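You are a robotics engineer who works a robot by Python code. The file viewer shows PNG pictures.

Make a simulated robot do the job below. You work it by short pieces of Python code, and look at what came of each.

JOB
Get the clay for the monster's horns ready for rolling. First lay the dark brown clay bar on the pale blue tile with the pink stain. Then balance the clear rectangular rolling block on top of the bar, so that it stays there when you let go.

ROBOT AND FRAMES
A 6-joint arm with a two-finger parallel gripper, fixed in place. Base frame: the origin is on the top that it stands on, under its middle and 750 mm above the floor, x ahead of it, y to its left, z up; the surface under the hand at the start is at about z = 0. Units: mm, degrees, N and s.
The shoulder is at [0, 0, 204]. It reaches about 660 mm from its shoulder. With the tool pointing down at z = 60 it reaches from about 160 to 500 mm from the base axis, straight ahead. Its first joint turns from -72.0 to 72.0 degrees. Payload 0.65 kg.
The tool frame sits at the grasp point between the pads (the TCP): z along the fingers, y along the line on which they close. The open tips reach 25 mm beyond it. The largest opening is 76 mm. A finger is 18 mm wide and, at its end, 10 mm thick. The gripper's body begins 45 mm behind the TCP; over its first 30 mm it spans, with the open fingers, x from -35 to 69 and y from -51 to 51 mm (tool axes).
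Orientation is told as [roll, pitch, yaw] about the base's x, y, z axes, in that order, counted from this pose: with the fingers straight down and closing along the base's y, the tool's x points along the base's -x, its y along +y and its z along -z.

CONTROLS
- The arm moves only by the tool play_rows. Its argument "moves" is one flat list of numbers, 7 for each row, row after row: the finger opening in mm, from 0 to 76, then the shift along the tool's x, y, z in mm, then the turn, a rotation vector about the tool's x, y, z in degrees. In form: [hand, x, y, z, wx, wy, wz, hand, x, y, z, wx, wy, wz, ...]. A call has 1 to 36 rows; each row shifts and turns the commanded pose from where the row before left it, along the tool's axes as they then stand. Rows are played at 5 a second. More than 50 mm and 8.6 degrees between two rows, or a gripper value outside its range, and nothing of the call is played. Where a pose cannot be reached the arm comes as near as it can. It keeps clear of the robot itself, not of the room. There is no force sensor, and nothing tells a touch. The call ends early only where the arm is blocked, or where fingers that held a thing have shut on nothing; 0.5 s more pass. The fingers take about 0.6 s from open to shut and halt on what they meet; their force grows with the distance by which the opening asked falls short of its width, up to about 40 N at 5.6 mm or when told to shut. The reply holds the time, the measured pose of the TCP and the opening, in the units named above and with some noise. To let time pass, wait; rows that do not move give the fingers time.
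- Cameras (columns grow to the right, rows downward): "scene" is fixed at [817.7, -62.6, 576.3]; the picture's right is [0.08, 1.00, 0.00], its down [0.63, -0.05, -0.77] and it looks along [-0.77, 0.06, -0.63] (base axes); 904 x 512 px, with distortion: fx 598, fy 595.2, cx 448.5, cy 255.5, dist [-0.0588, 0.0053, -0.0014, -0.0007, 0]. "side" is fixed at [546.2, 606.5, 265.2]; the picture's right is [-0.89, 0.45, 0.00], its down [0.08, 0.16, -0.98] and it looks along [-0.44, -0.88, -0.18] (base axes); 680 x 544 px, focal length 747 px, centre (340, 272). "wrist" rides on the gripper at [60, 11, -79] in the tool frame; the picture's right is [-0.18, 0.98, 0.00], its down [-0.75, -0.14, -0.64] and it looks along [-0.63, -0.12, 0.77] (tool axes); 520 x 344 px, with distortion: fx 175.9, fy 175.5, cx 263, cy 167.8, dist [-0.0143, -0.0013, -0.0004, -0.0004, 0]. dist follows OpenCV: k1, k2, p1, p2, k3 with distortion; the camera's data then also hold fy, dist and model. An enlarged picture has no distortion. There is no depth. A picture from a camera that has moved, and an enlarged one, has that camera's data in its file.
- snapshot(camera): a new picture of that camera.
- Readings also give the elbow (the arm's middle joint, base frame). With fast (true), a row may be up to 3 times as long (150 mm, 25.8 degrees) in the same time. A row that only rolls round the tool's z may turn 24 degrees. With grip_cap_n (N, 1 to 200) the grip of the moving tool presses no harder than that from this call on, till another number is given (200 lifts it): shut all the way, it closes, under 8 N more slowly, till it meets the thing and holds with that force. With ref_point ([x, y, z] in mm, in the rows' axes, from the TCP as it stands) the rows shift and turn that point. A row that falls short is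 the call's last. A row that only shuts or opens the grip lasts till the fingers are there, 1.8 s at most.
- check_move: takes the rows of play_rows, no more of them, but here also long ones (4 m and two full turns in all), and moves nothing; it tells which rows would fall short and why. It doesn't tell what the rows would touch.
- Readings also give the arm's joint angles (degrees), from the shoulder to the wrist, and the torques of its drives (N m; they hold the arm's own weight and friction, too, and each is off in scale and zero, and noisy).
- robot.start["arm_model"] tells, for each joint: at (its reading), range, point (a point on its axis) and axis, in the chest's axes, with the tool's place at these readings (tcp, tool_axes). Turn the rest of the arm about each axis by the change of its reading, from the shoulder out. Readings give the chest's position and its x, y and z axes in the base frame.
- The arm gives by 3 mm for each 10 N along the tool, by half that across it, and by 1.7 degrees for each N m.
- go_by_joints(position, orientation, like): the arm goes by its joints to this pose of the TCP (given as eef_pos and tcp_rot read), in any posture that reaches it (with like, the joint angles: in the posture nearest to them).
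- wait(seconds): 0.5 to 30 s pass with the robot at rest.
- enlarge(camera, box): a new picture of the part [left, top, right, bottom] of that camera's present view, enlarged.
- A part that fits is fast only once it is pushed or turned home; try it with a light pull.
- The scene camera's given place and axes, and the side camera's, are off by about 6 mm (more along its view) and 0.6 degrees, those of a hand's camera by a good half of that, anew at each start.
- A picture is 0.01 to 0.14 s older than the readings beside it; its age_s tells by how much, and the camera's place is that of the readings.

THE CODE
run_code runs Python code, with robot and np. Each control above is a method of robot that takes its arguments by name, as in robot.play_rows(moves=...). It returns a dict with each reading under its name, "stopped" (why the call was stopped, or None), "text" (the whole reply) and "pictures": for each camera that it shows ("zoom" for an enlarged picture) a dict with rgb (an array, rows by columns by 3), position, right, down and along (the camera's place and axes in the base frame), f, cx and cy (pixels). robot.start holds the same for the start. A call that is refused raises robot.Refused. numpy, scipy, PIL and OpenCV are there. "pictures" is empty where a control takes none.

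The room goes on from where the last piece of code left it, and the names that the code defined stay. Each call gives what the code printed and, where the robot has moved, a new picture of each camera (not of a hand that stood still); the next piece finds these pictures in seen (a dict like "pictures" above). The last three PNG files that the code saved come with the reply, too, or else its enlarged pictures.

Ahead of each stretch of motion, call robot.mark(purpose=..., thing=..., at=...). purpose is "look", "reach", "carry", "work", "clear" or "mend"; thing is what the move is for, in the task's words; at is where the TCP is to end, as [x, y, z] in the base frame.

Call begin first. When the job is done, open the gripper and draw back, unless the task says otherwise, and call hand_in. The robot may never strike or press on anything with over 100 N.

Request:
begin()

```text
The code runs in /workdir/runs/start0.
clock: 0.0
eef_pos: [204.7, 114.2, 237.2]
tcp_rot: [-0.1, 0.1, -0.1]
finger_gap: 76.0
joint angles: [-29.3, -19.0, 0.0, 87.4, 0.0, 90.0, 29.3]
joint torques: [0.03, -2.2, 0.02, -4.13, 0.03, 0.01, 0.02]
elbow: [-56.2, -32.8, 393.0]
chest position: [0.9, -1.1, 203.7]
chest axes: [[1.0, -0.0002, 0.0], [0.0002, 1.0, 0.0], [0.0, 0.0, 1.0]]
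at 0 s; pictures: scene, wrist, side
```

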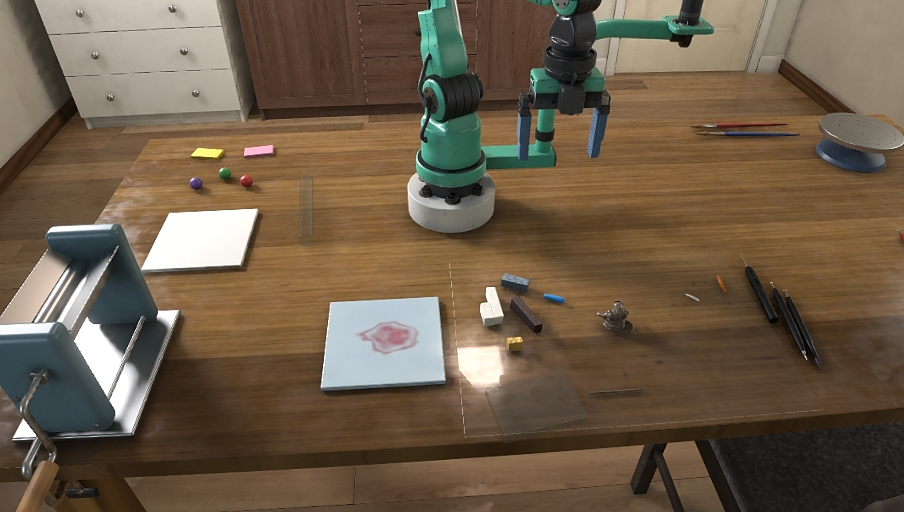

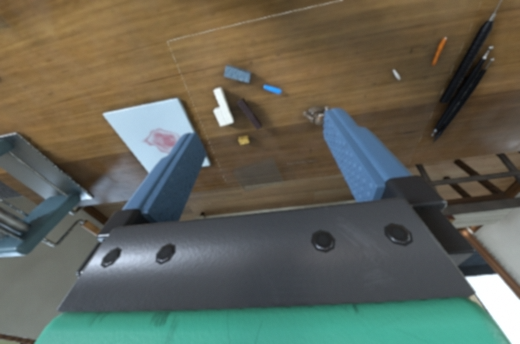

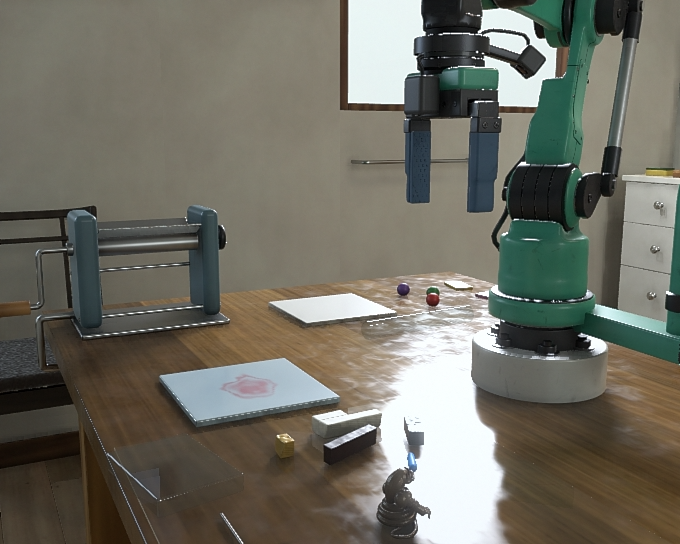

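```python
print(robot.start.keys())
print(robot.start['arm_model'])
for k,v in robot.start['pictures'].items():
    print(k,{a:b for a,b in v.items() if a!='rgb'})
from PIL import Image
import cv2
def save(r,name):
    p=r['pictures']['zoom']
    Image.fromarray(p['rgb']).save(name)
    print(name,p['rgb'].shape,{a:b for a,b in p.items() if a!='rgb'})
    return p
z1=save(robot.enlarge(camera='scene',box=[440,260,660,450]),'z1.png')
z2=save(robot.enlarge(camera='side',box=[80,390,300,544]),'z2.png')
z3=save(robot.enlarge(camera='scene',box=[250,160,370,260]),'z3.png')
```

```text
dict_keys(['stopped', 'text', 'clock', 'eef_pos', 'tcp_rot', 'finger_gap', 'joint angles', 'joint torques', 'elbow', 'chest position', 'chest axes', 'pictures', 'arm_model'])
{'at': [-29.3, -19.0, 0.0, 87.4, -0.03, 89.96, 29.33], 'range': [[-69.0, 69.0], [-52.0, 84.0], [0.0, 0.0], [28.0, 167.0], [-164.0, 164.0], [-115.0, 115.0], [-172.0, 172.0]], 'point': [[0.0, 0.0, -104.0], [0.0, 0.0, 0.0], [-17.0, -9.6, 56.7], [-56.8, -31.9, 189.1], [117.4, 65.9, 198.2], [204.6, 114.9, 198.2], [204.7, 114.9, 139.2]], 'axis': [[0.0, 0.0, -1.0], [0.0, 0.0, 0.0], [0.0, 0.0, 0.0], [0.0, 0.0, 0.0], [0.872, 0.4894, 0.0], [-0.4894, 0.872, -0.0005], [0.0008, -0.0001, -1.0]], 'slides': [False, False, False, False, False, False, False], 'tcp': [204.8, 114.8, 32.2], 'tool_axes': [[-1.0, 0.0004, -0.0008], [0.0005, 1.0, -0.0001], [0.0008, -0.0001, -1.0]]}
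scene {'position': array([817.7, -62.6, 576.3]), 'right': array([0.0784, 0.9969, 0.    ]), 'down': array([ 0.6325, -0.0497, -0.7729]), 'along': array([-0.7705,  0.0606, -0.6345]), 'f': 598.0, 'cx': 448.5, 'cy': 255.5, 'fy': 595.2, 'dist': array([-0.0588,  0.0053, -0.0014, -0.0007,  0.    ]), 'model': 'radial', 'age_s': 0.021}
wrist {'position': array([143.7, 126.6, 317. ]), 'right': array([0.1838, 0.983 , 0.0011]), 'down': array([ 0.7519, -0.1413,  0.644 ]), 'along': array([ 0.6331, -0.1175, -0.7651]), 'f': 175.9, 'cx': 263.0, 'cy': 167.8, 'fy': 175.5, 'dist': array([-0.0143, -0.0013, -0.0004, -0.0004,  0.    ]), 'model': 'radial', 'age_s': 0.031}
side {'position': array([546.2, 606.5, 265.2]), 'right': array([-0.8933,  0.4495,  0.    ]), 'down': array([ 0.0816,  0.1622, -0.9834]), 'along': array([-0.442 , -0.8784, -0.1815]), 'f': 747.3, 'cx': 340.0, 'cy': 272.0, 'age_s': 0.04}
z1.png (513, 904, 3) {'position': array([817.7, -62.6, 576.3]), 'right': array([0.0784, 0.9969, 0.    ]), 'down': array([ 0.6325, -0.0497, -0.7729]), 'along': array([-0.7705,  0.0606, -0.6345]), 'f': 1580.2, 'cx': 179.3, 'cy': -12.0, 'age_s': 0.021}
z2.png (544, 680, 3) {'position': array([546.2, 606.5, 265.2]), 'right': array([-0.8933,  0.4495,  0.    ]), 'down': array([ 0.0816,  0.1622, -0.9834]), 'along': array([-0.442 , -0.8784, -0.1815]), 'f': 2309.9, 'cx': 803.6, 'cy': -296.7, 'age_s': 0.04}
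z3.png (513, 904, 3) {'position': array([817.7, -62.6, 576.3]), 'right': array([0.0784, 0.9969, 0.    ]), 'down': array([ 0.6325, -0.0497, -0.7729]), 'along': array([-0.7705,  0.0606, -0.6345]), 'f': 3032.6, 'cx': 1157.7, 'cy': 489.5, 'age_s': 0.021}
at 0 s; pictures: z1.png, z2.png, z3.png
```

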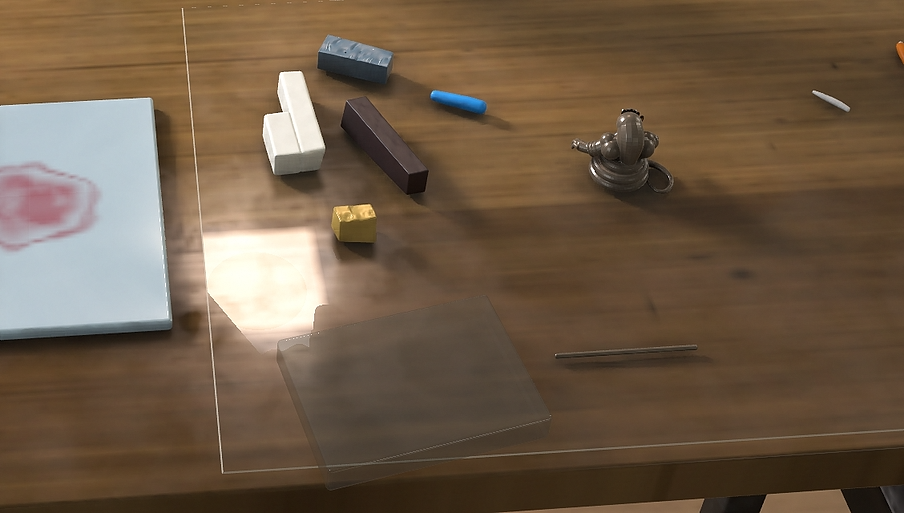

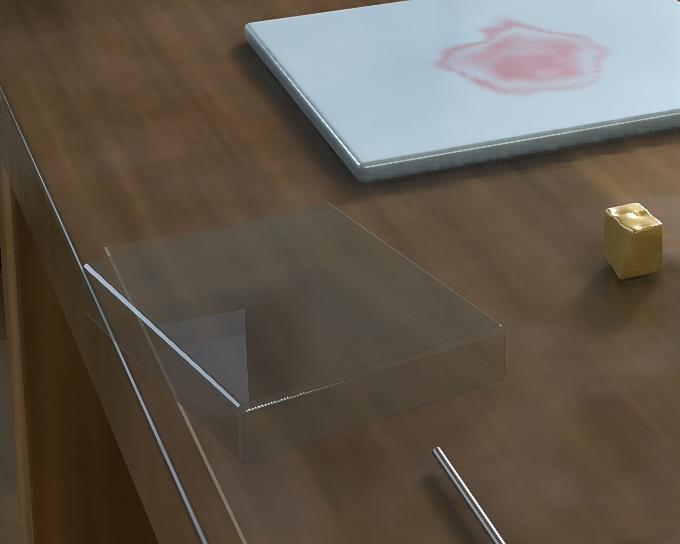

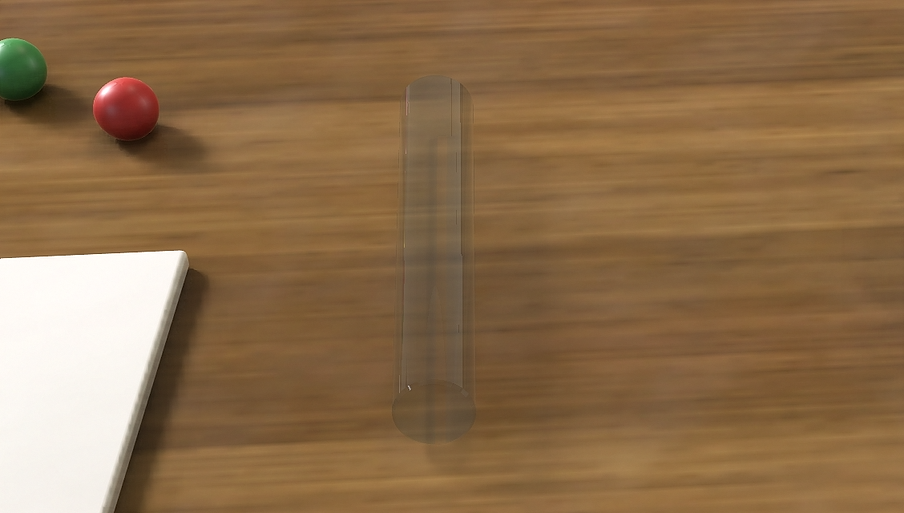

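```python
zb=save(robot.enlarge(camera='scene',box=[465,355,615,440]),'z1.png')
zc=save(robot.enlarge(camera='scene',box=[450,265,600,355]),'z2.png')
zd=save(robot.enlarge(camera='side',box=[270,380,430,490]),'z3.png')
```

```text
z1.png (513, 904, 3) {'position': array([817.7, -62.6, 576.3]), 'right': array([0.0784, 0.9969, 0.    ]), 'down': array([ 0.6325, -0.0497, -0.7729]), 'along': array([-0.7705,  0.0606, -0.6345]), 'f': 3505.0, 'cx': -90.5, 'cy': -587.5, 'age_s': 0.021}
z2.png (513, 904, 3) {'position': array([817.7, -62.6, 576.3]), 'right': array([0.0784, 0.9969, 0.    ]), 'down': array([ 0.6325, -0.0497, -0.7729]), 'along': array([-0.7705,  0.0606, -0.6345]), 'f': 3364.2, 'cx': 18.6, 'cy': -53.8, 'age_s': 0.021}
z3.png (544, 680, 3) {'position': array([546.2, 606.5, 265.2]), 'right': array([-0.8933,  0.4495,  0.    ]), 'down': array([ 0.0816,  0.1622, -0.9834]), 'along': array([-0.442 , -0.8784, -0.1815]), 'f': 3176.1, 'cx': 297.5, 'cy': -420.8, 'age_s': 0.04}
at 0 s; pictures: z1.png, z2.png, z3.png
```

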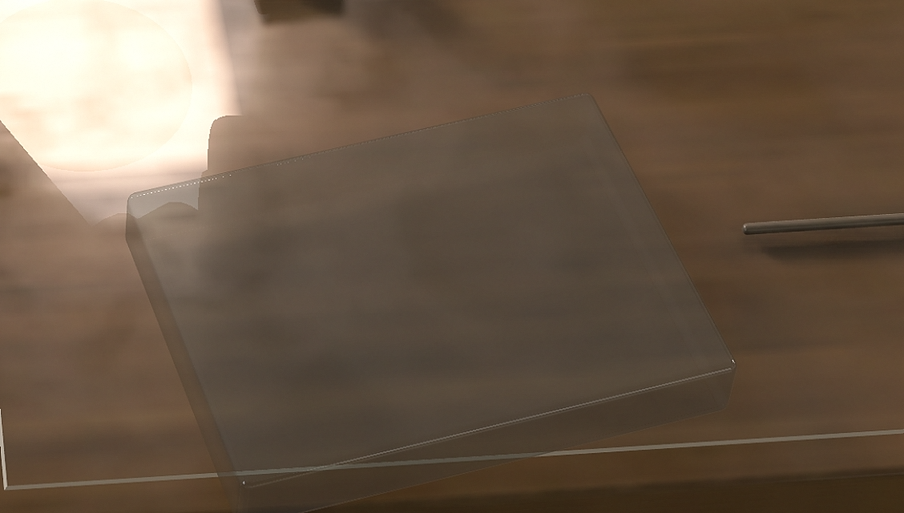

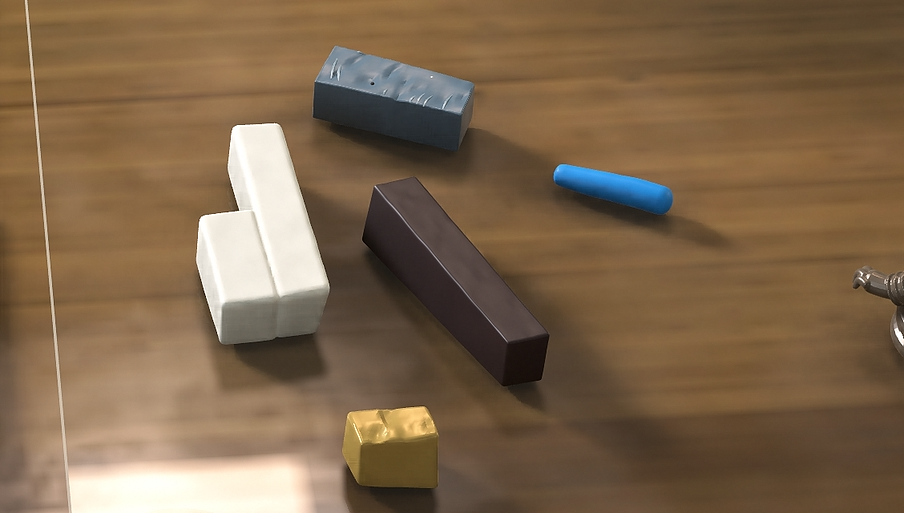

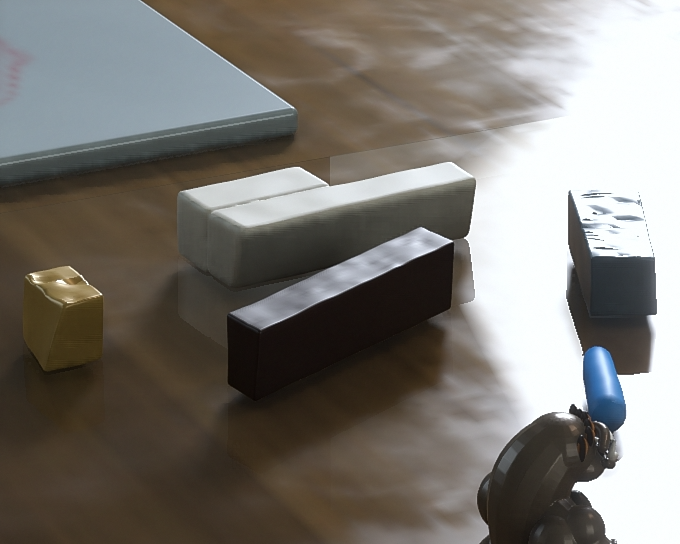

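```python
def ray(p,uv):
    u,v=uv
    if 'dist' in p:
        K=np.array([[p['f'],0,p['cx']],[0,p['fy'],p['cy']],[0,0,1]])
        x,y=cv2.undistortPoints(np.array([[[u,v]]],float),K,np.array(p['dist']))[0,0]
    else:
        x=(u-p['cx'])/p['f'];y=(v-p['cy'])/p['f']
    d=np.array(p['along'])+x*np.array(p['right'])+y*np.array(p['down'])
    return np.array(p['position'],float),d/np.linalg.norm(d)
def tri(*obs):
    A=np.zeros((3,3));b=np.zeros(3);R=[]
    for p,uv in obs:
        o,d=ray(p,uv);M=np.eye(3)-np.outer(d,d);A+=M;b+=M@o;R.append((o,M))
    X=np.linalg.solve(A,b)
    return X,[round(float(np.linalg.norm(M@(X-o))),2) for o,M in R]
def onz(p,uv,z):
    o,d=ray(p,uv);return o+d*(z-o[2])/d[2]
def proj(p,X):
    X=np.array(X,float)-p['position']
    c=np.array([X@p['right'],X@p['down'],X@p['along']])
    if 'dist' in p:
        K=np.array([[p['f'],0,p['cx']],[0,p['fy'],p['cy']],[0,0,1]])
        return cv2.projectPoints(c[None],np.zeros(3),np.zeros(3),K,np.array(p['dist']))[0].ravel()
    return np.array([p['cx']+p['f']*c[0]/c[2],p['cy']+p['f']*c[1]/c[2]])
np.set_printoptions(precision=1,suppress=True)
bar={'tBL':((374,185),(421,227)),'tBR':((415,177),(454,241)),'tFR':((549,334),(258,332)),'tFL':((507,342),(229,314)),'bFL':((503,386),(228,384)),'bFR':((542,378),(255,400))}
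for k,(a,b) in bar.items(): print(k,*tri((zc,a),(zd,b)))
blk={'A':((128,195),(328,201)),'B':((590,93),(504,326)),'C':((736,364),(243,411)),'D':((243,486),(84,265)),'Cb':((729,407),(243,462))}
for k,(a,b) in blk.items(): print(k,*tri((zb,a),(z2,b)))
ze=save(robot.enlarge(camera='scene',box=[295,285,475,400]),'z1.png')
zf=save(robot.enlarge(camera='side',box=[150,330,350,450]),'z2.png')
zg=save(robot.enlarge(camera='wrist',box=[180,50,340,200]),'z3.png')
```

```text
tBL [243.9  67.7  19.3] [3.99, 3.99]
tBR [242.   77.9  19.6] [3.87, 3.87]
tFR [296.4  99.6  19.6] [4.27, 4.27]
tFL [297.8  89.7  19.5] [4.11, 4.11]
bFL [298.2  90.    5.4] [4.12, 4.12]
bFR [296.9  99.3   5.8] [4.21, 4.21]
A [391.1  14.4  18.7] [3.79, 3.79]
B [374.1 110.3  19.6] [4.03, 4.03]
C [439.7 123.3  18.9] [4.18, 4.18]
D [457.9  27.2  18.6] [3.9, 3.9]
Cb [440.4 123.6   6.8] [3.96, 3.96]
z1.png (513, 904, 3) {'position': array([817.7, -62.6, 576.3]), 'right': array([0.1, 1. , 0. ]), 'down': array([ 0.6, -0. , -0.8]), 'along': array([-0.8,  0.1, -0.6]), 'f': 2627.5, 'cx': 733.0, 'cy': -130.4, 'age_s': 0.021}
z2.png (544, 680, 3) {'position': array([546.2, 606.5, 265.2]), 'right': array([-0.9,  0.4,  0. ]), 'down': array([ 0.1,  0.2, -1. ]), 'along': array([-0.4, -0.9, -0.2]), 'f': 2540.9, 'cx': 646.0, 'cy': -129.2, 'age_s': 0.04}
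z3.png (347, 520, 3) {'position': array([143.7, 126.6, 317. ]), 'right': array([0.2, 1. , 0. ]), 'down': array([ 0.8, -0.1,  0.6]), 'along': array([ 0.6, -0.1, -0.8]), 'f': 402.4, 'cx': 266.7, 'cy': 272.4, 'age_s': 0.031}
at 0 s; pictures: z1.png, z2.png, z3.png
```

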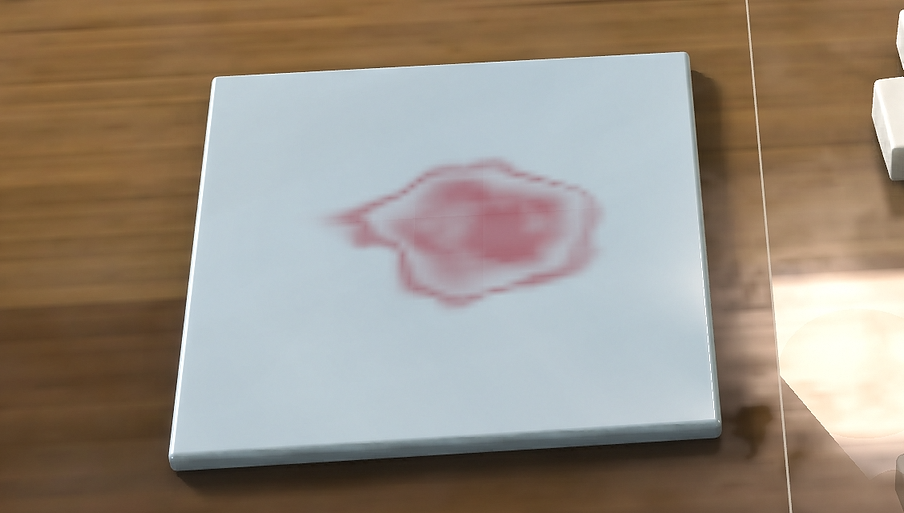

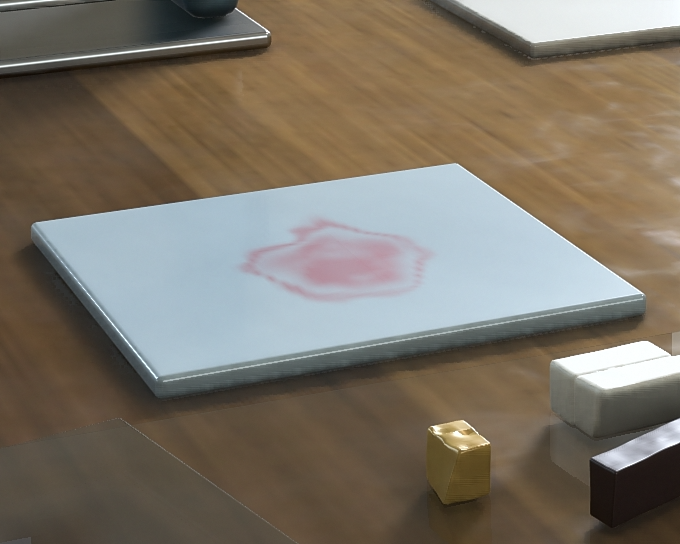

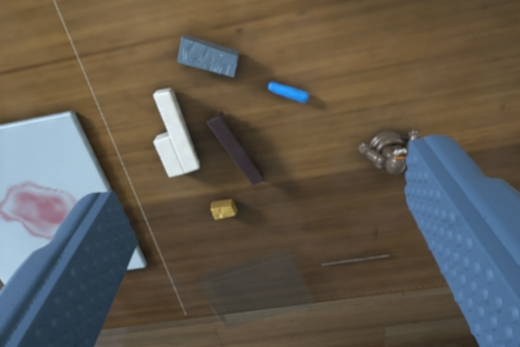

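```python
tile={'BL':((214,77),(457,164)),'BR':((688,52),(645,295)),'FR':((720,422),(160,381)),'FL':((171,457),(32,224))}
for k,(a,b) in tile.items(): print(k,*tri((ze,a),(zf,b)))
zh=save(robot.enlarge(camera='scene',box=[480,70,640,170]),'z1.png')
zi=save(robot.enlarge(camera='side',box=[380,90,530,220]),'z2.png')
zj=save(robot.enlarge(camera='wrist',box=[100,50,440,270]),'z3.png')
```

```text
BL [ 222.6 -176.6    9.1] [3.58, 3.58]
BR [223.6 -29.9   9.5] [3.77, 3.77]
FR [368.9 -30.4   8.9] [4.18, 4.18]
FL [ 368.8 -177.     9.1] [3.79, 3.79]
z1.png (513, 904, 3) {'position': array([817.7, -62.6, 576.3]), 'right': array([0.1, 1. , 0. ]), 'down': array([ 0.6, -0. , -0.8]), 'along': array([-0.8,  0.1, -0.6]), 'f': 2997.2, 'cx': -112.7, 'cy': 943.7, 'age_s': 0.021}
z2.png (544, 680, 3) {'position': array([546.2, 606.5, 265.2]), 'right': array([-0.9,  0.4,  0. ]), 'down': array([ 0.1,  0.2, -1. ]), 'along': array([-0.4, -0.9, -0.2]), 'f': 3127.2, 'cx': -141.2, 'cy': 761.6, 'age_s': 0.04}
z3.png (347, 520, 3) {'position': array([143.7, 126.6, 317. ]), 'right': array([0.2, 1. , 0. ]), 'down': array([ 0.8, -0.1,  0.6]), 'along': array([ 0.6, -0.1, -0.8]), 'f': 262.8, 'cx': 248.3, 'cy': 185.2, 'age_s': 0.031}
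at 0 s; pictures: z1.png, z2.png, z3.png
```

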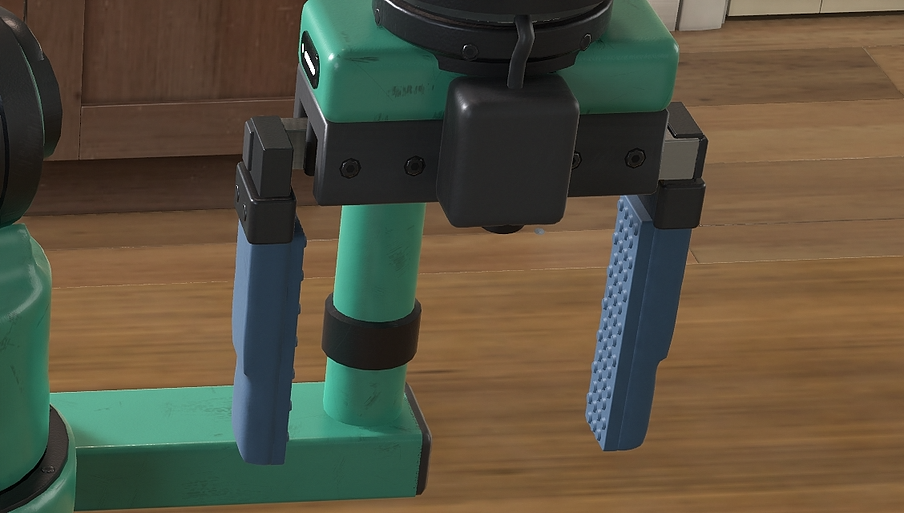

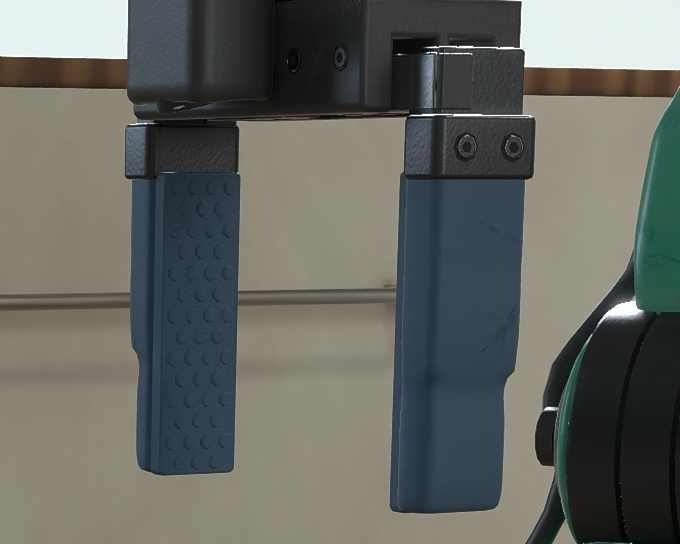

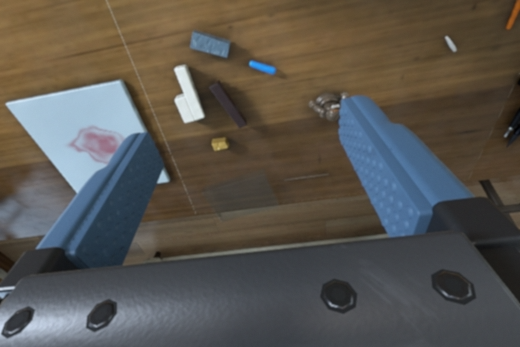

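```python
from scipy.spatial.transform import Rotation as Rot
R0=np.diag([-1.,1,-1])
def Rt(rpy): return Rot.from_euler('xyz',rpy,degrees=True).as_matrix()@R0
P=np.array(robot.start['eef_pos']);R=Rt(robot.start['tcp_rot'])
for nm,p in (('zh',zh),('zi',zi),('zj',zj)):
    im=p['rgb'].copy()
    for sy in (-1,1):
        pts=[]
        for x,y in ((-9,38),(9,38),(9,48),(-9,48)):
            uv=proj(p,P+R@np.array([x,sy*y,25]));pts.append(uv)
        print(nm,sy,np.array(pts).tolist())
        cv2.polylines(im,[np.round(pts).astype(np.int32)],True,(255,0,0),1)
    Image.fromarray(im).save(nm+'.png')
```

```text
zh -1 [[274.0285971500642, 486.0761958185658], [260.8212436962992, 447.30982236376514], [219.5217569969533, 448.86459451699454], [231.9281795525054, 487.6947743468613]]
zh 1 [[591.6504575430588, 473.86501235089196], [572.4445532904766, 435.578363142943], [613.1535735968586, 434.0458198544904], [633.1372543015126, 472.2700248834777]]
zi -1 [[153.81094862263285, 454.67865080518], [229.9358863646171, 451.1218516099998], [202.918190414864, 447.364383025093], [127.51396627533501, 450.82450851240134]]
zi 1 [[380.85077961496944, 487.9540967562174], [462.8055576018373, 483.50805048050125], [497.6202866741756, 488.3498864025814], [414.8528813374366, 492.93751791691136]]
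zj -1 [[173.94735462788114, 169.51439456808066], [159.55932574632607, 138.1273524095932], [138.88373037250022, 141.66770071118754], [154.94234097271038, 172.47242684197542]]
zj 1 [[330.1415696137386, 145.20357126077312], [330.8097064739651, 108.80360218163095], [355.38821929220177, 104.59494484729774], [352.3821811291981, 141.7419348816808]]
at 0 s; pictures: zh.png, zi.png, zj.png
```

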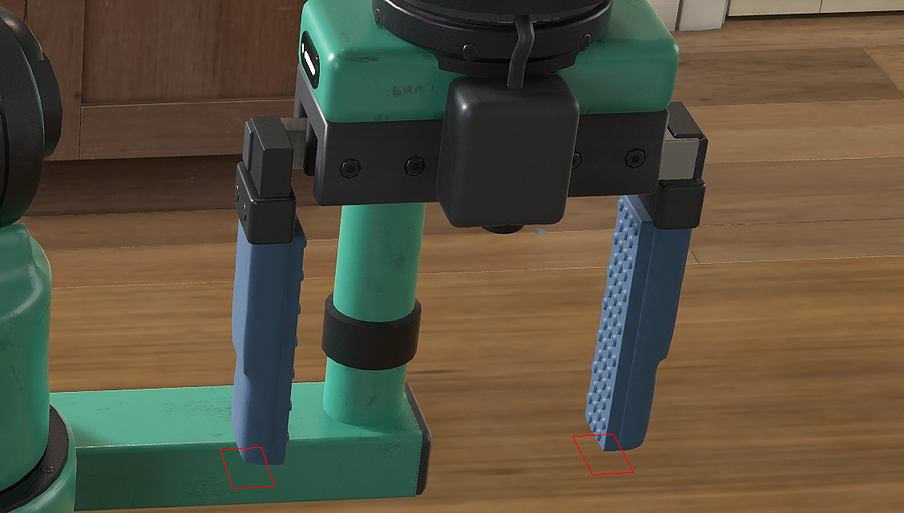

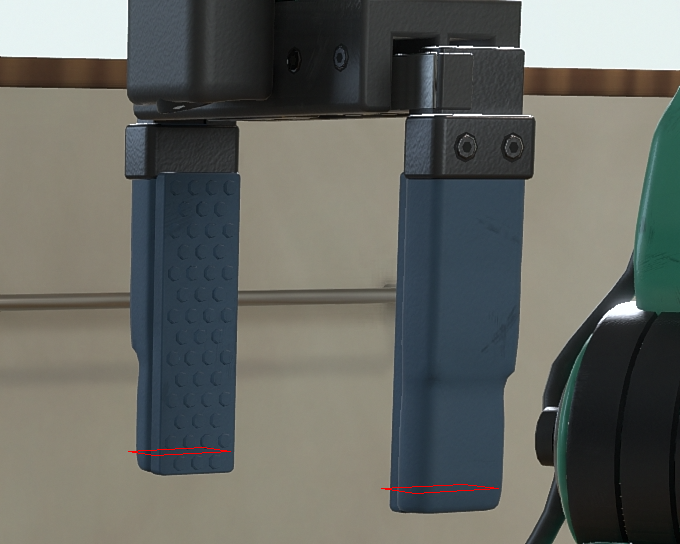

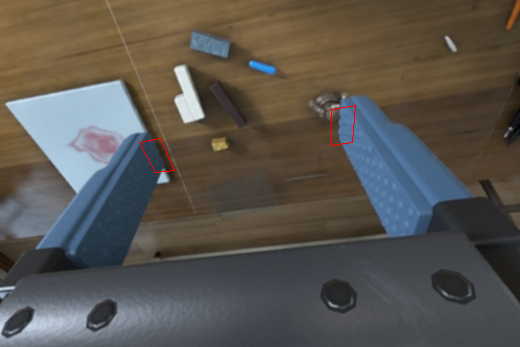

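```python
zk=save(robot.enlarge(camera='scene',box=[120,135,320,285]),'z1.png')
zl=save(robot.enlarge(camera='side',box=[260,240,490,360]),'z2.png')
zm=save(robot.enlarge(camera='scene',box=[380,150,530,240]),'z3.png')
```

```text
z1.png (513, 904, 3) {'position': array([817.7, -62.6, 576.3]), 'right': array([0.1, 1. , 0. ]), 'down': array([ 0.6, -0. , -0.8]), 'along': array([-0.8,  0.1, -0.6]), 'f': 1997.6, 'cx': 1226.1, 'cy': 411.2, 'age_s': 0.021}
z2.png (544, 680, 3) {'position': array([546.2, 606.5, 265.2]), 'right': array([-0.9,  0.4,  0. ]), 'down': array([ 0.1,  0.2, -1. ]), 'along': array([-0.4, -0.9, -0.2]), 'f': 2209.4, 'cx': 236.5, 'cy': 189.2, 'age_s': 0.04}
z3.png (513, 904, 3) {'position': array([817.7, -62.6, 576.3]), 'right': array([0.1, 1. , 0. ]), 'down': array([ 0.6, -0. , -0.8]), 'along': array([-0.8,  0.1, -0.6]), 'f': 3383.1, 'cx': 414.8, 'cy': 601.0, 'age_s': 0.021}
at 0 s; pictures: z1.png, z2.png, z3.png
```

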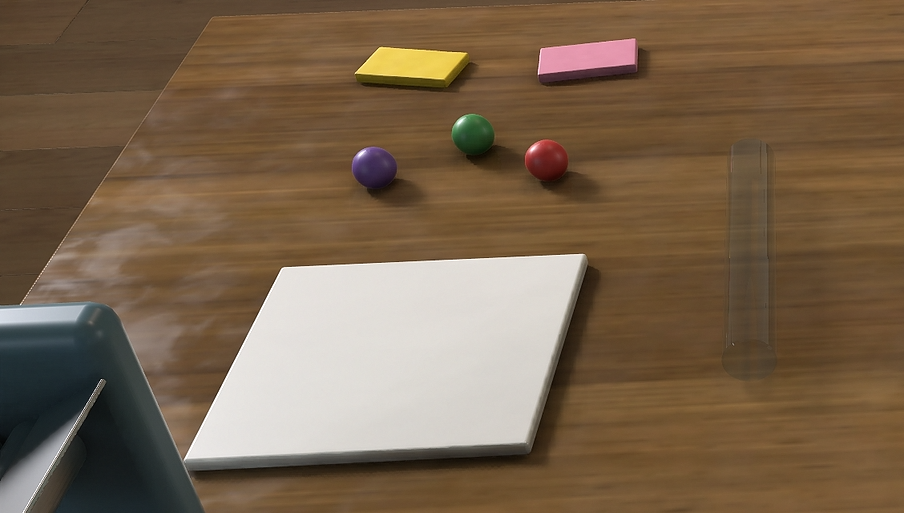

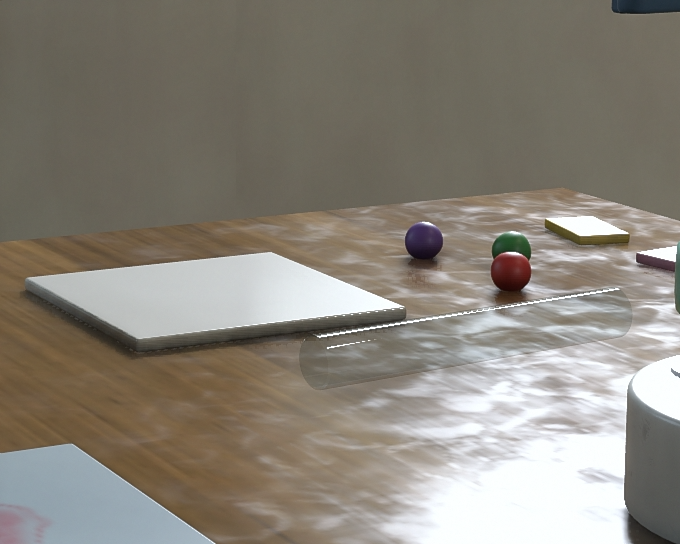

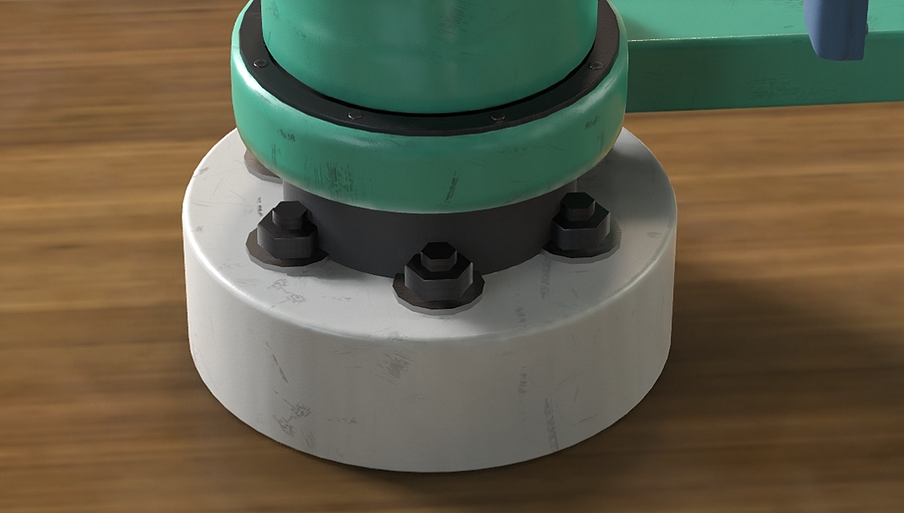

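```python
zn=save(robot.enlarge(camera='side',box=[455,290,625,420]),'z1.png')
zo=save(robot.enlarge(camera='wrist',box=[195,55,305,155]),'z2.png')
zp=save(robot.enlarge(camera='side',box=[90,425,250,525]),'z3.png')
```

```text
z1.png (544, 680, 3) {'position': array([546.2, 606.5, 265.2]), 'right': array([-0.9,  0.4,  0. ]), 'down': array([ 0.1,  0.2, -1. ]), 'along': array([-0.4, -0.9, -0.2]), 'f': 2989.3, 'cx': -460.0, 'cy': -60.0, 'age_s': 0.04}
z2.png (347, 520, 3) {'position': array([143.7, 126.6, 317. ]), 'right': array([0.2, 1. , 0. ]), 'down': array([ 0.8, -0.1,  0.6]), 'along': array([ 0.6, -0.1, -0.8]), 'f': 603.0, 'cx': 304.7, 'cy': 390.4, 'age_s': 0.031}
z3.png (544, 680, 3) {'position': array([546.2, 606.5, 265.2]), 'right': array([-0.9,  0.4,  0. ]), 'down': array([ 0.1,  0.2, -1. ]), 'along': array([-0.4, -0.9, -0.2]), 'f': 3176.1, 'cx': 1062.5, 'cy': -590.8, 'age_s': 0.04}
at 0 s; pictures: z1.png, z2.png, z3.png
```

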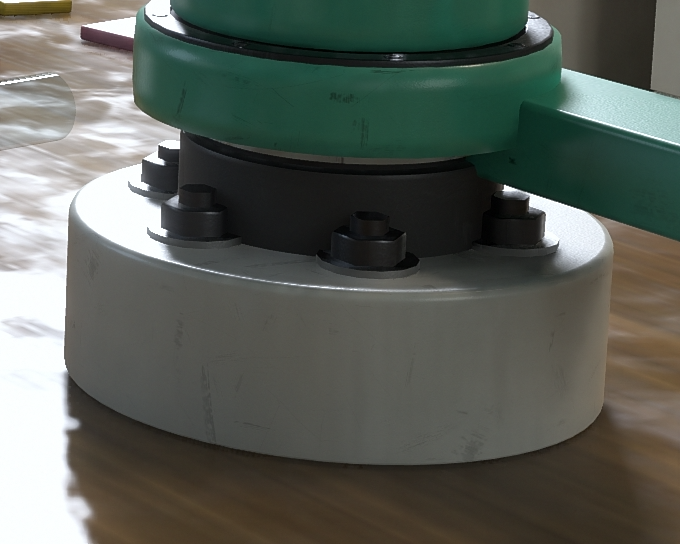

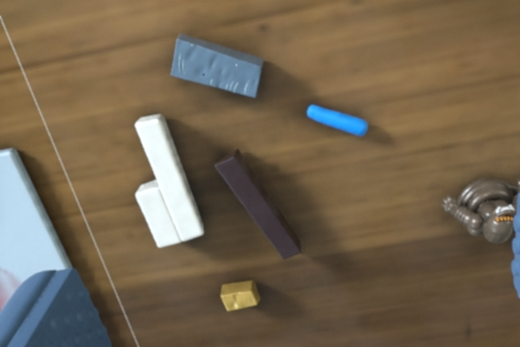

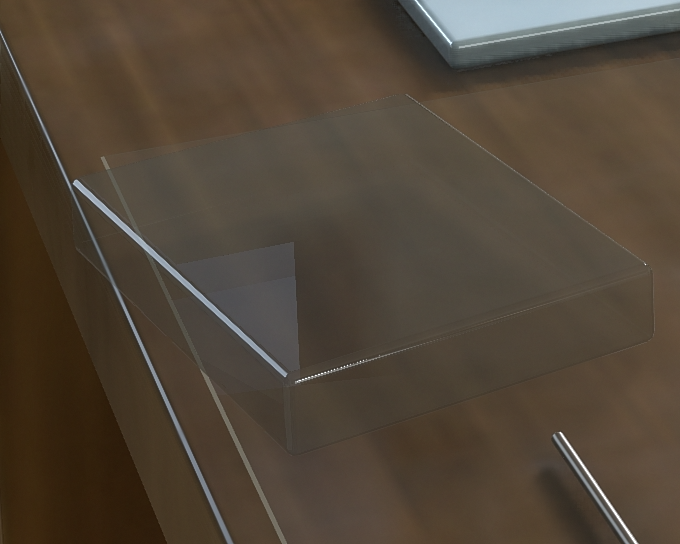

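```python
from scipy.optimize import least_squares
def camid(p):
    if np.allclose(p['position'],[817.7,-62.6,576.3],atol=.2): return 0
    if np.allclose(p['position'],[546.2,606.5,265.2],atol=.2): return 1
    return 2
def corr(p,C):
    c=C[camid(p)]
    M=np.array([p['right'],p['down'],p['along']]).T
    q=dict(p);q['position']=np.array(p['position'])+M@c[:3]
    M2=M@Rot.from_rotvec(np.radians(c[3:6])).as_matrix()
    q['right'],q['down'],q['along']=M2.T
    return q
obs={}  # name -> list of (pic,uv,sigma px)
def add(n,p,uv,s=2): obs.setdefault(n,[]).append((p,uv,s))
for k,(a,b) in bar.items(): add('bar'+k,zc,a);add('bar'+k,zd,b)
for k,(a,b) in blk.items(): add('blk'+k,zb,a,3);add('blk'+k,z2,b,3)
for k,(a,b) in tile.items(): add('tile'+k,ze,a);add('tile'+k,zf,b)
for k,a,b in (('purple',(374,167),(424,240.5)),('red',(546,160),(511,271.5)),('green',(473,134.5),(511.5,249.5)),('wBL',(282,267),(271,252)),('wBR',(586,254),(405,309)),('wFR',(530,444),(137,340)),('wFL',(184,460),(26,279)),('tabc',(211,17),(562,187))):
    add(k,zk,a);add(k,zl,b)
add('bartBL',zo,(215,164),1.5);add('bartBR',zo,(235,155),1.5);add('bartFR',zo,(300,252),1.5);add('bartFL',zo,(284,260),1.5)
add('tileBL',zj,(6,103),1.5);add('tileBR',zj,(123,80),1.5);add('tileFR',zj,(170,181),1.5)
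add('blkA',zg,(202,280),3);add('blkB',zg,(295,256),3);add('blkC',zg,(313,303),3);add('blkD',zg,(226,323),3)
for k,a,b,c in (('whBL',(232,125),(452,161),(135,121)),('whBR',(281,123),(475,177),(162,114)),('whFR',(329,289),(240,226),(204,235)),('whFL',(220,302),(178,192),(158,248))):
    add(k,zc,a,3);add(k,zd,b,3);add(k,zo,c,2)
known=[]
def tip(P,R,x,y): return P+R@np.array([x,y,25.])
for p,uv,xy,s in ((zh,(285,464),(-9,-38),3),(zh,(604,451),(-9,38),3),(zh,(585,416),(9,38),3),(zi,(160,475),(-9,-38),3),(zi,(234,472),(9,-38),3),(zi,(390,510),(-9,38),3),(zj,(341,97),(9,38),3),(zj,(148,133),(9,-38),3),(zj,(339,136),(-9,38),3),(zj,(164,163),(-9,-38),3)):
    known.append((p,uv,tip(P,R,*xy),s))
bolts=[(zm,(290,209),-60),(zm,(438,250),0),(zm,(578,200),60),(zn,(197,187),0),(zn,(369,215),60),(zn,(510,196),120),(zn,(171,143),-60)]
basecirc=[(zm,(430,472)),(zm,(300,450)),(zm,(560,450)),(zn,(350,463)),(zn,(215,445)),(zn,(520,454))]
sil=[(zm,(184,250)),(zm,(675,250)),(zn,(66,300)),(zn,(610,300))]
def solve():
    names=list(obs)
    X0=np.array([tri(*[(p,uv) for p,uv,s in obs[n]])[0] for n in names])
    def res(v,show=False):
        C=v[:18].reshape(3,6);r,h,phi,Rb=v[18:22];X=dict(zip(names,v[22:].reshape(-1,3)))
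        out=[];cache={}
        def cc(p):
            if id(p) not in cache: cache[id(p)]=corr(p,C)
            return cache[id(p)]
        for i in range(3):
            k=1 if i<2 else .6
            out+=list(C[i]/(np.array([4,4,10,.4,.4,.4])*k))
        for n in names:
            for p,uv,s in obs[n]:
                e=(proj(cc(p),X[n])-uv);out+=list(e/s)
                if show and np.abs(e/s).max()>1.2: print('res',n,camid(p),e)
        for p,uv,Y,s in known:
            e=proj(cc(p),Y)-uv;out+=list(e/s)
            if show: print('known',camid(p),e)
        for p,uv,a in bolts:
            a=np.radians(a+phi);e=proj(cc(p),[r*np.cos(a),r*np.sin(a),h])-uv;out+=list(e/2)
            if show: print('bolt',camid(p),e)
        for p,uv in basecirc: out.append((np.linalg.norm(onz(cc(p),uv,0)[:2])-Rb)/1.5)
        for p,uv in sil:
            o,d=ray(cc(p),uv);out.append((abs(o[0]*d[1]-o[1]*d[0])/np.linalg.norm(d[:2])-Rb)/.6)
        for g in (['tileBL','tileBR','tileFR','tileFL'],['wBL','wBR','wFR','wFL'],['blkA','blkB','blkC','blkD']):
            z=np.array([X[n][2] for n in g]);out+=list((z-z.mean())/.2)
        out.append(X['tabc'][2]/1)
        return np.array(out)
    s=least_squares(res,np.r_[np.zeros(18),50,60,0,70,X0.ravel()])
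    res(s.x,True)
    print('cost',s.cost,len(s.fun)-len(s.x));print(np.round(s.x[:18].reshape(3,6),2).tolist(),s.x[18:22])
    return s.x[:18].reshape(3,6),dict(zip(names,s.x[22:].reshape(-1,3)))
C,X=solve()
for n in X: print(n,X[n])
```

```text
res bartFL 2 [-0.1 -2. ]
res blkA 2 [-5.8  3.1]
res blkD 2 [-0.2  4.6]
res tileBR 2 [-1.8  1.2]
res whBR 2 [-1.6  3.5]
known 0 [3.4 0.2]
known 0 [-3.   0.1]
known 0 [-3.  -2.2]
known 1 [ 0.3 -1.7]
known 1 [ 1.8 -2.8]
known 1 [-3.9 -1.2]
known 2 [-0.5 -0.9]
known 2 [ 2.7 -4. ]
known 2 [-0.3  1.5]
known 2 [3.3 1.1]
bolt 0 [-1.1 -0.2]
bolt 0 [0.7 0.4]
bolt 0 [ 0.3 -0.6]
bolt 1 [-1.1  1.2]
bolt 1 [0.3 0.5]
bolt 1 [ 0.3 -2. ]
bolt 1 [2.7 0.8]
cost 30.586319204405207 110
[[-2.73, 6.4, -12.13, -0.03, -0.21, 0.19], [-1.47, -5.03, -5.08, -0.14, -0.04, 0.2], [0.5, 1.17, 11.08, -0.24, -0.26, -0.2]] [47.3 58.8 -1.4 71.8]
bartBL [246.6  62.7  17. ]
bartBR [244.5  73.   17.2]
bartFR [299.8  94.7  17.3]
bartFL [301.6  84.9  17.5]
barbFL [301.7  85.    3. ]
barbFR [300.4  94.4   3.3]
blkA [396.3   8.5  17.3]
blkB [378.7 105.4  17.3]
blkC [445.4 118.   17.3]
blkD [463.9  21.   17.3]
blkCb [446.2 118.3   4.9]
tileBL [ 224.9 -184.9    7. ]
tileBR [226.  -36.    7.1]
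tileFR [373.6 -37.    7.1]
tileFL [ 373.2 -185.6    7.1]
purple [-102.7 -449.7    8.7]
red [-102.3 -359.9    8.5]
green [-131.9 -404.2    8.9]
wBL [ -16.3 -473.9    6.2]
wBR [ -14.8 -324.6    6.2]
wFR [ 133.1 -324.9    6.2]
wFL [ 131.3 -474.8    6.2]
tabc [-300.3 -597.1   -0.8]
whBL [221.3  31.3  16.2]
whBR [221.7  43.5  16.4]
whFR [280.8  46.6  17.6]
whFL [283.1  20.8  16.9]
at 0 s; pictures: none, as the robot has not moved
```

```python
from scipy.interpolate import PchipInterpolator, BSpline
def meas(n=6):
    rs=[robot.snapshot(camera='wrist') for _ in range(n)]
    if 'eef_pos' not in rs[0]: return None
    a=np.array([list(r['eef_pos'])+list(r['tcp_rot']) for r in rs]);return a.mean(0),a.std(0)
print(meas())
cmd={'p':np.array(robot.start['eef_pos'],float),'R':Rt([0,0,0]),'g':76.}
def ease(t): return t*t*(3-2*t)
def plan(ctrl,rpy,g,n,rspan=(0,1),gspan=(0,1)):
    pts=np.vstack([cmd['p']]+[np.array(c,float) for c in ctrl])
    k=min(len(pts)-1,2);m=len(pts)
    sp=BSpline(np.r_[[0]*k,np.linspace(0,1,m-k+1),[1]*k],pts,k)
    u=np.linspace(0,1,400);Q=sp(u);L=np.r_[0,np.cumsum(np.linalg.norm(np.diff(Q,axis=0),axis=1))]+u*1e-6
    dR=Rot.from_matrix(cmd['R'].T@Rt(rpy)).as_rotvec()
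    out=[]
    for i in range(1,n+1):
        t=i/n
        p=sp(np.interp(ease(t)*L[-1],L,u))
        tr=ease(np.clip((t-rspan[0])/(rspan[1]-rspan[0]),0,1))
        tg=np.clip((t-gspan[0])/(gspan[1]-gspan[0]),0,1)
        out.append((p,cmd['R']@Rot.from_rotvec(dR*tr).as_matrix(),cmd['g']+(g-cmd['g'])*tg))
    return out
def rows(path):
    p,Rm=cmd['p'],cmd['R'];mv=[]
    for q,S,g in path:
        mv+=[float(g)]+list(map(float,Rm.T@(q-p)))+list(map(float,np.degrees(Rot.from_matrix(Rm.T@S).as_rotvec())))
        p,Rm=q,S
    return mv
def play(path):
    r=robot.play_rows(moves=rows(path),**play.kw);play.kw={}
    cmd['p'],cmd['R'],cmd['g']=np.array(path[-1][0]),path[-1][1],path[-1][2]
    print(r['text']);print('stopped',r['stopped'],'cmd',cmd['p']);return r
play.kw={}
path=plan([[273.1,78.8,150],[273.1,78.8,56]],[0,0,21.7],26,10,(0,.85),(0,.6))
print(robot.check_move(moves=rows(path))['text'])
robot.mark(purpose='reach',thing='dark brown clay bar',at=[273.1,78.8,31])
r1=play(path)
print(meas())
```

```text
None
every row is in reach
clock: 2.5
eef_pos: [274.4, 79.0, 56.2]
tcp_rot: [0.0, -0.1, 21.6]
finger_gap: 25.7
joint angles: [-16.2, 22.2, 0.0, 147.0, 0.0, 89.9, -5.4]
joint torques: [0.45, -4.5, -0.01, -2.42, 0.04, 0.03, -0.03]
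elbow: [72.8, 22.1, 387.9]
joints allow a turn about the tool's z of: [170.0, -160.0]
chest position: [0.9, -1.1, 203.7]
chest axes: [[1.0, 0.0, 0.0], [0.0, 1.0, 0.0], [0.0, 0.0, 1.0]]
stopped None cmd [273.1  78.8  56. ]
None
at 2 s; pictures: scene, wrist, side
```

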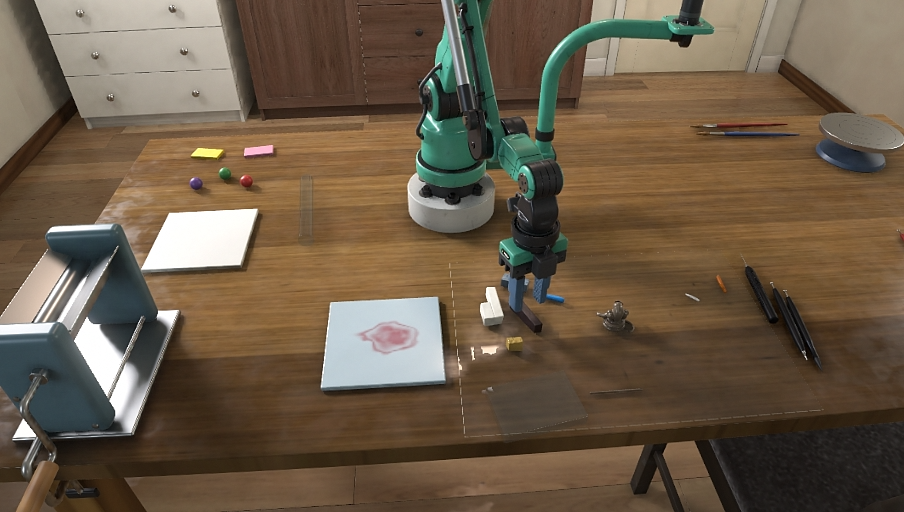

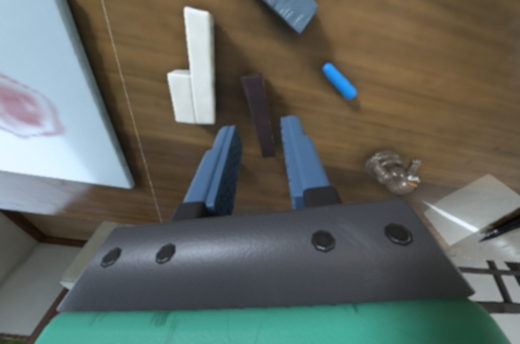

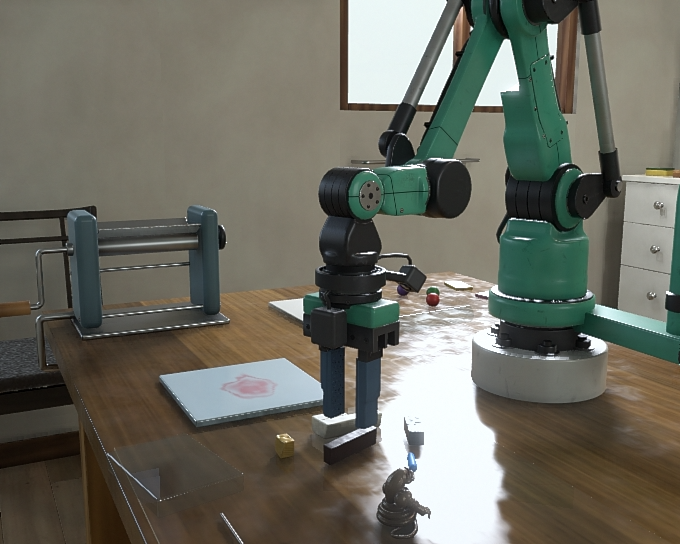

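```python
def zoom(cam,box): return robot.enlarge(camera=cam,box=box)['pictures']['zoom']
def overlay(p,polys,name):
    im=p['rgb'].copy();q=corr(p,C)
    for poly in polys:
        cv2.polylines(im,[np.round([proj(q,x)*16 for x in poly]).astype(np.int32)],True,(255,0,0),1,cv2.LINE_AA,4)
    Image.fromarray(im).save(name)
def tips(r):
    P=np.array(r['eef_pos']);R=Rt(r['tcp_rot']);h=r['finger_gap']/2
    return [[tip(P,R,x,s*y) for x,y in ((-9,h),(9,h),(9,h+10),(-9,h+10))] for s in (-1,1)]
a1=zoom('scene',[450,265,600,350]);a2=zoom('side',[290,380,410,476]);a3=zoom('wrist',[180,60,350,174])
bt=[X['bar'+k] for k in ('tBL','tBR','tFR','tFL')]
for p,n in ((a1,'z1.png'),(a2,'z2.png'),(a3,'z3.png')): overlay(p,tips(r1)+[bt],n)
```

```text
at 2 s; pictures: z1.png, z2.png, z3.png
```

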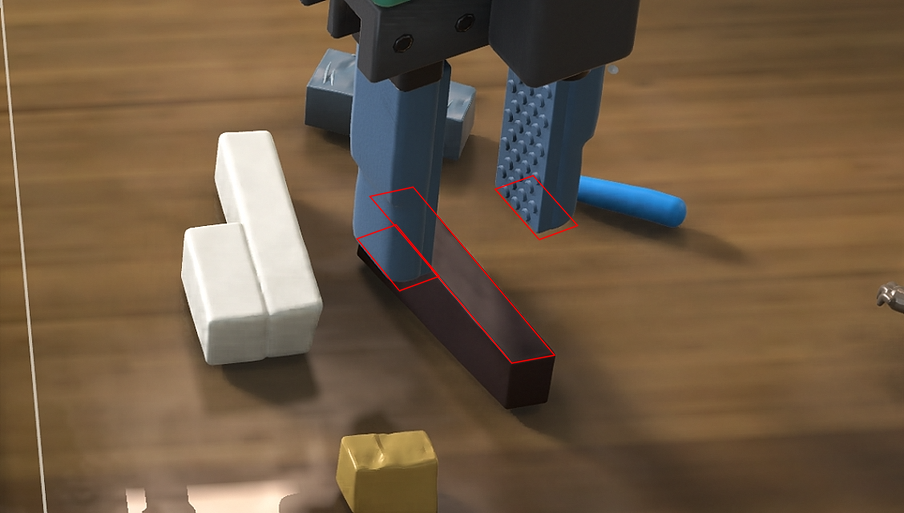

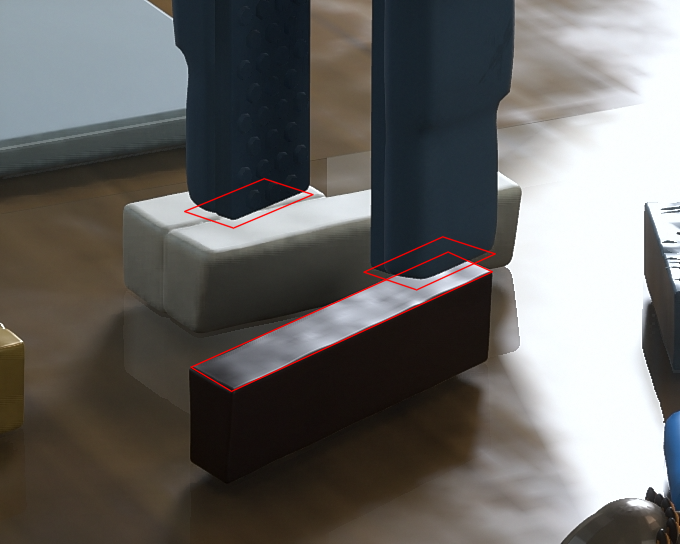

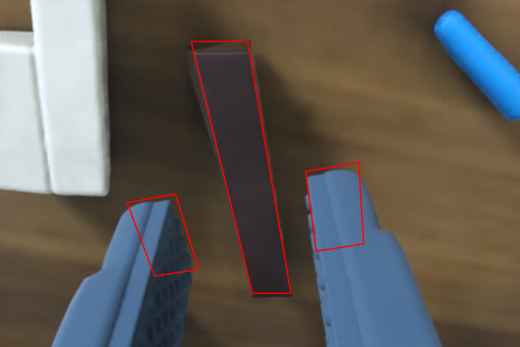

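```python
path=plan([[272.6,78.8,31]],[0,0,21.7],26,4)
path.append((path[-1][0],path[-1][1],0))
play.kw={'grip_cap_n':7}
r2=play(path)
a1=zoom('scene',[450,265,600,350]);a2=zoom('side',[290,380,410,476]);a3=zoom('wrist',[180,60,350,174])
for p,n in ((a1,'z1.png'),(a2,'z2.png'),(a3,'z3.png')): overlay(p,tips(r2)+[bt],n)
```

```text
clock: 5.2
eef_pos: [274.0, 79.1, 31.0]
tcp_rot: [0.0, -0.1, 21.6]
finger_gap: 10.2
joint angles: [-16.2, 29.9, 0.0, 155.1, 0.0, 89.9, -5.4]
joint torques: [0.07, -4.92, 0.0, -2.16, 0.0, 0.0, 0.01]
elbow: [93.9, 30.4, 379.4]
joints allow a turn about the tool's z of: [170.0, -160.0]
chest position: [0.9, -1.1, 203.7]
chest axes: [[1.0, 0.0, 0.0], [0.0, 1.0, 0.0], [0.0, 0.0, 1.0]]
stopped None cmd [272.6  78.8  31. ]
at 5 s; pictures: scene, wrist, side, z1.png, z2.png, z3.png
```

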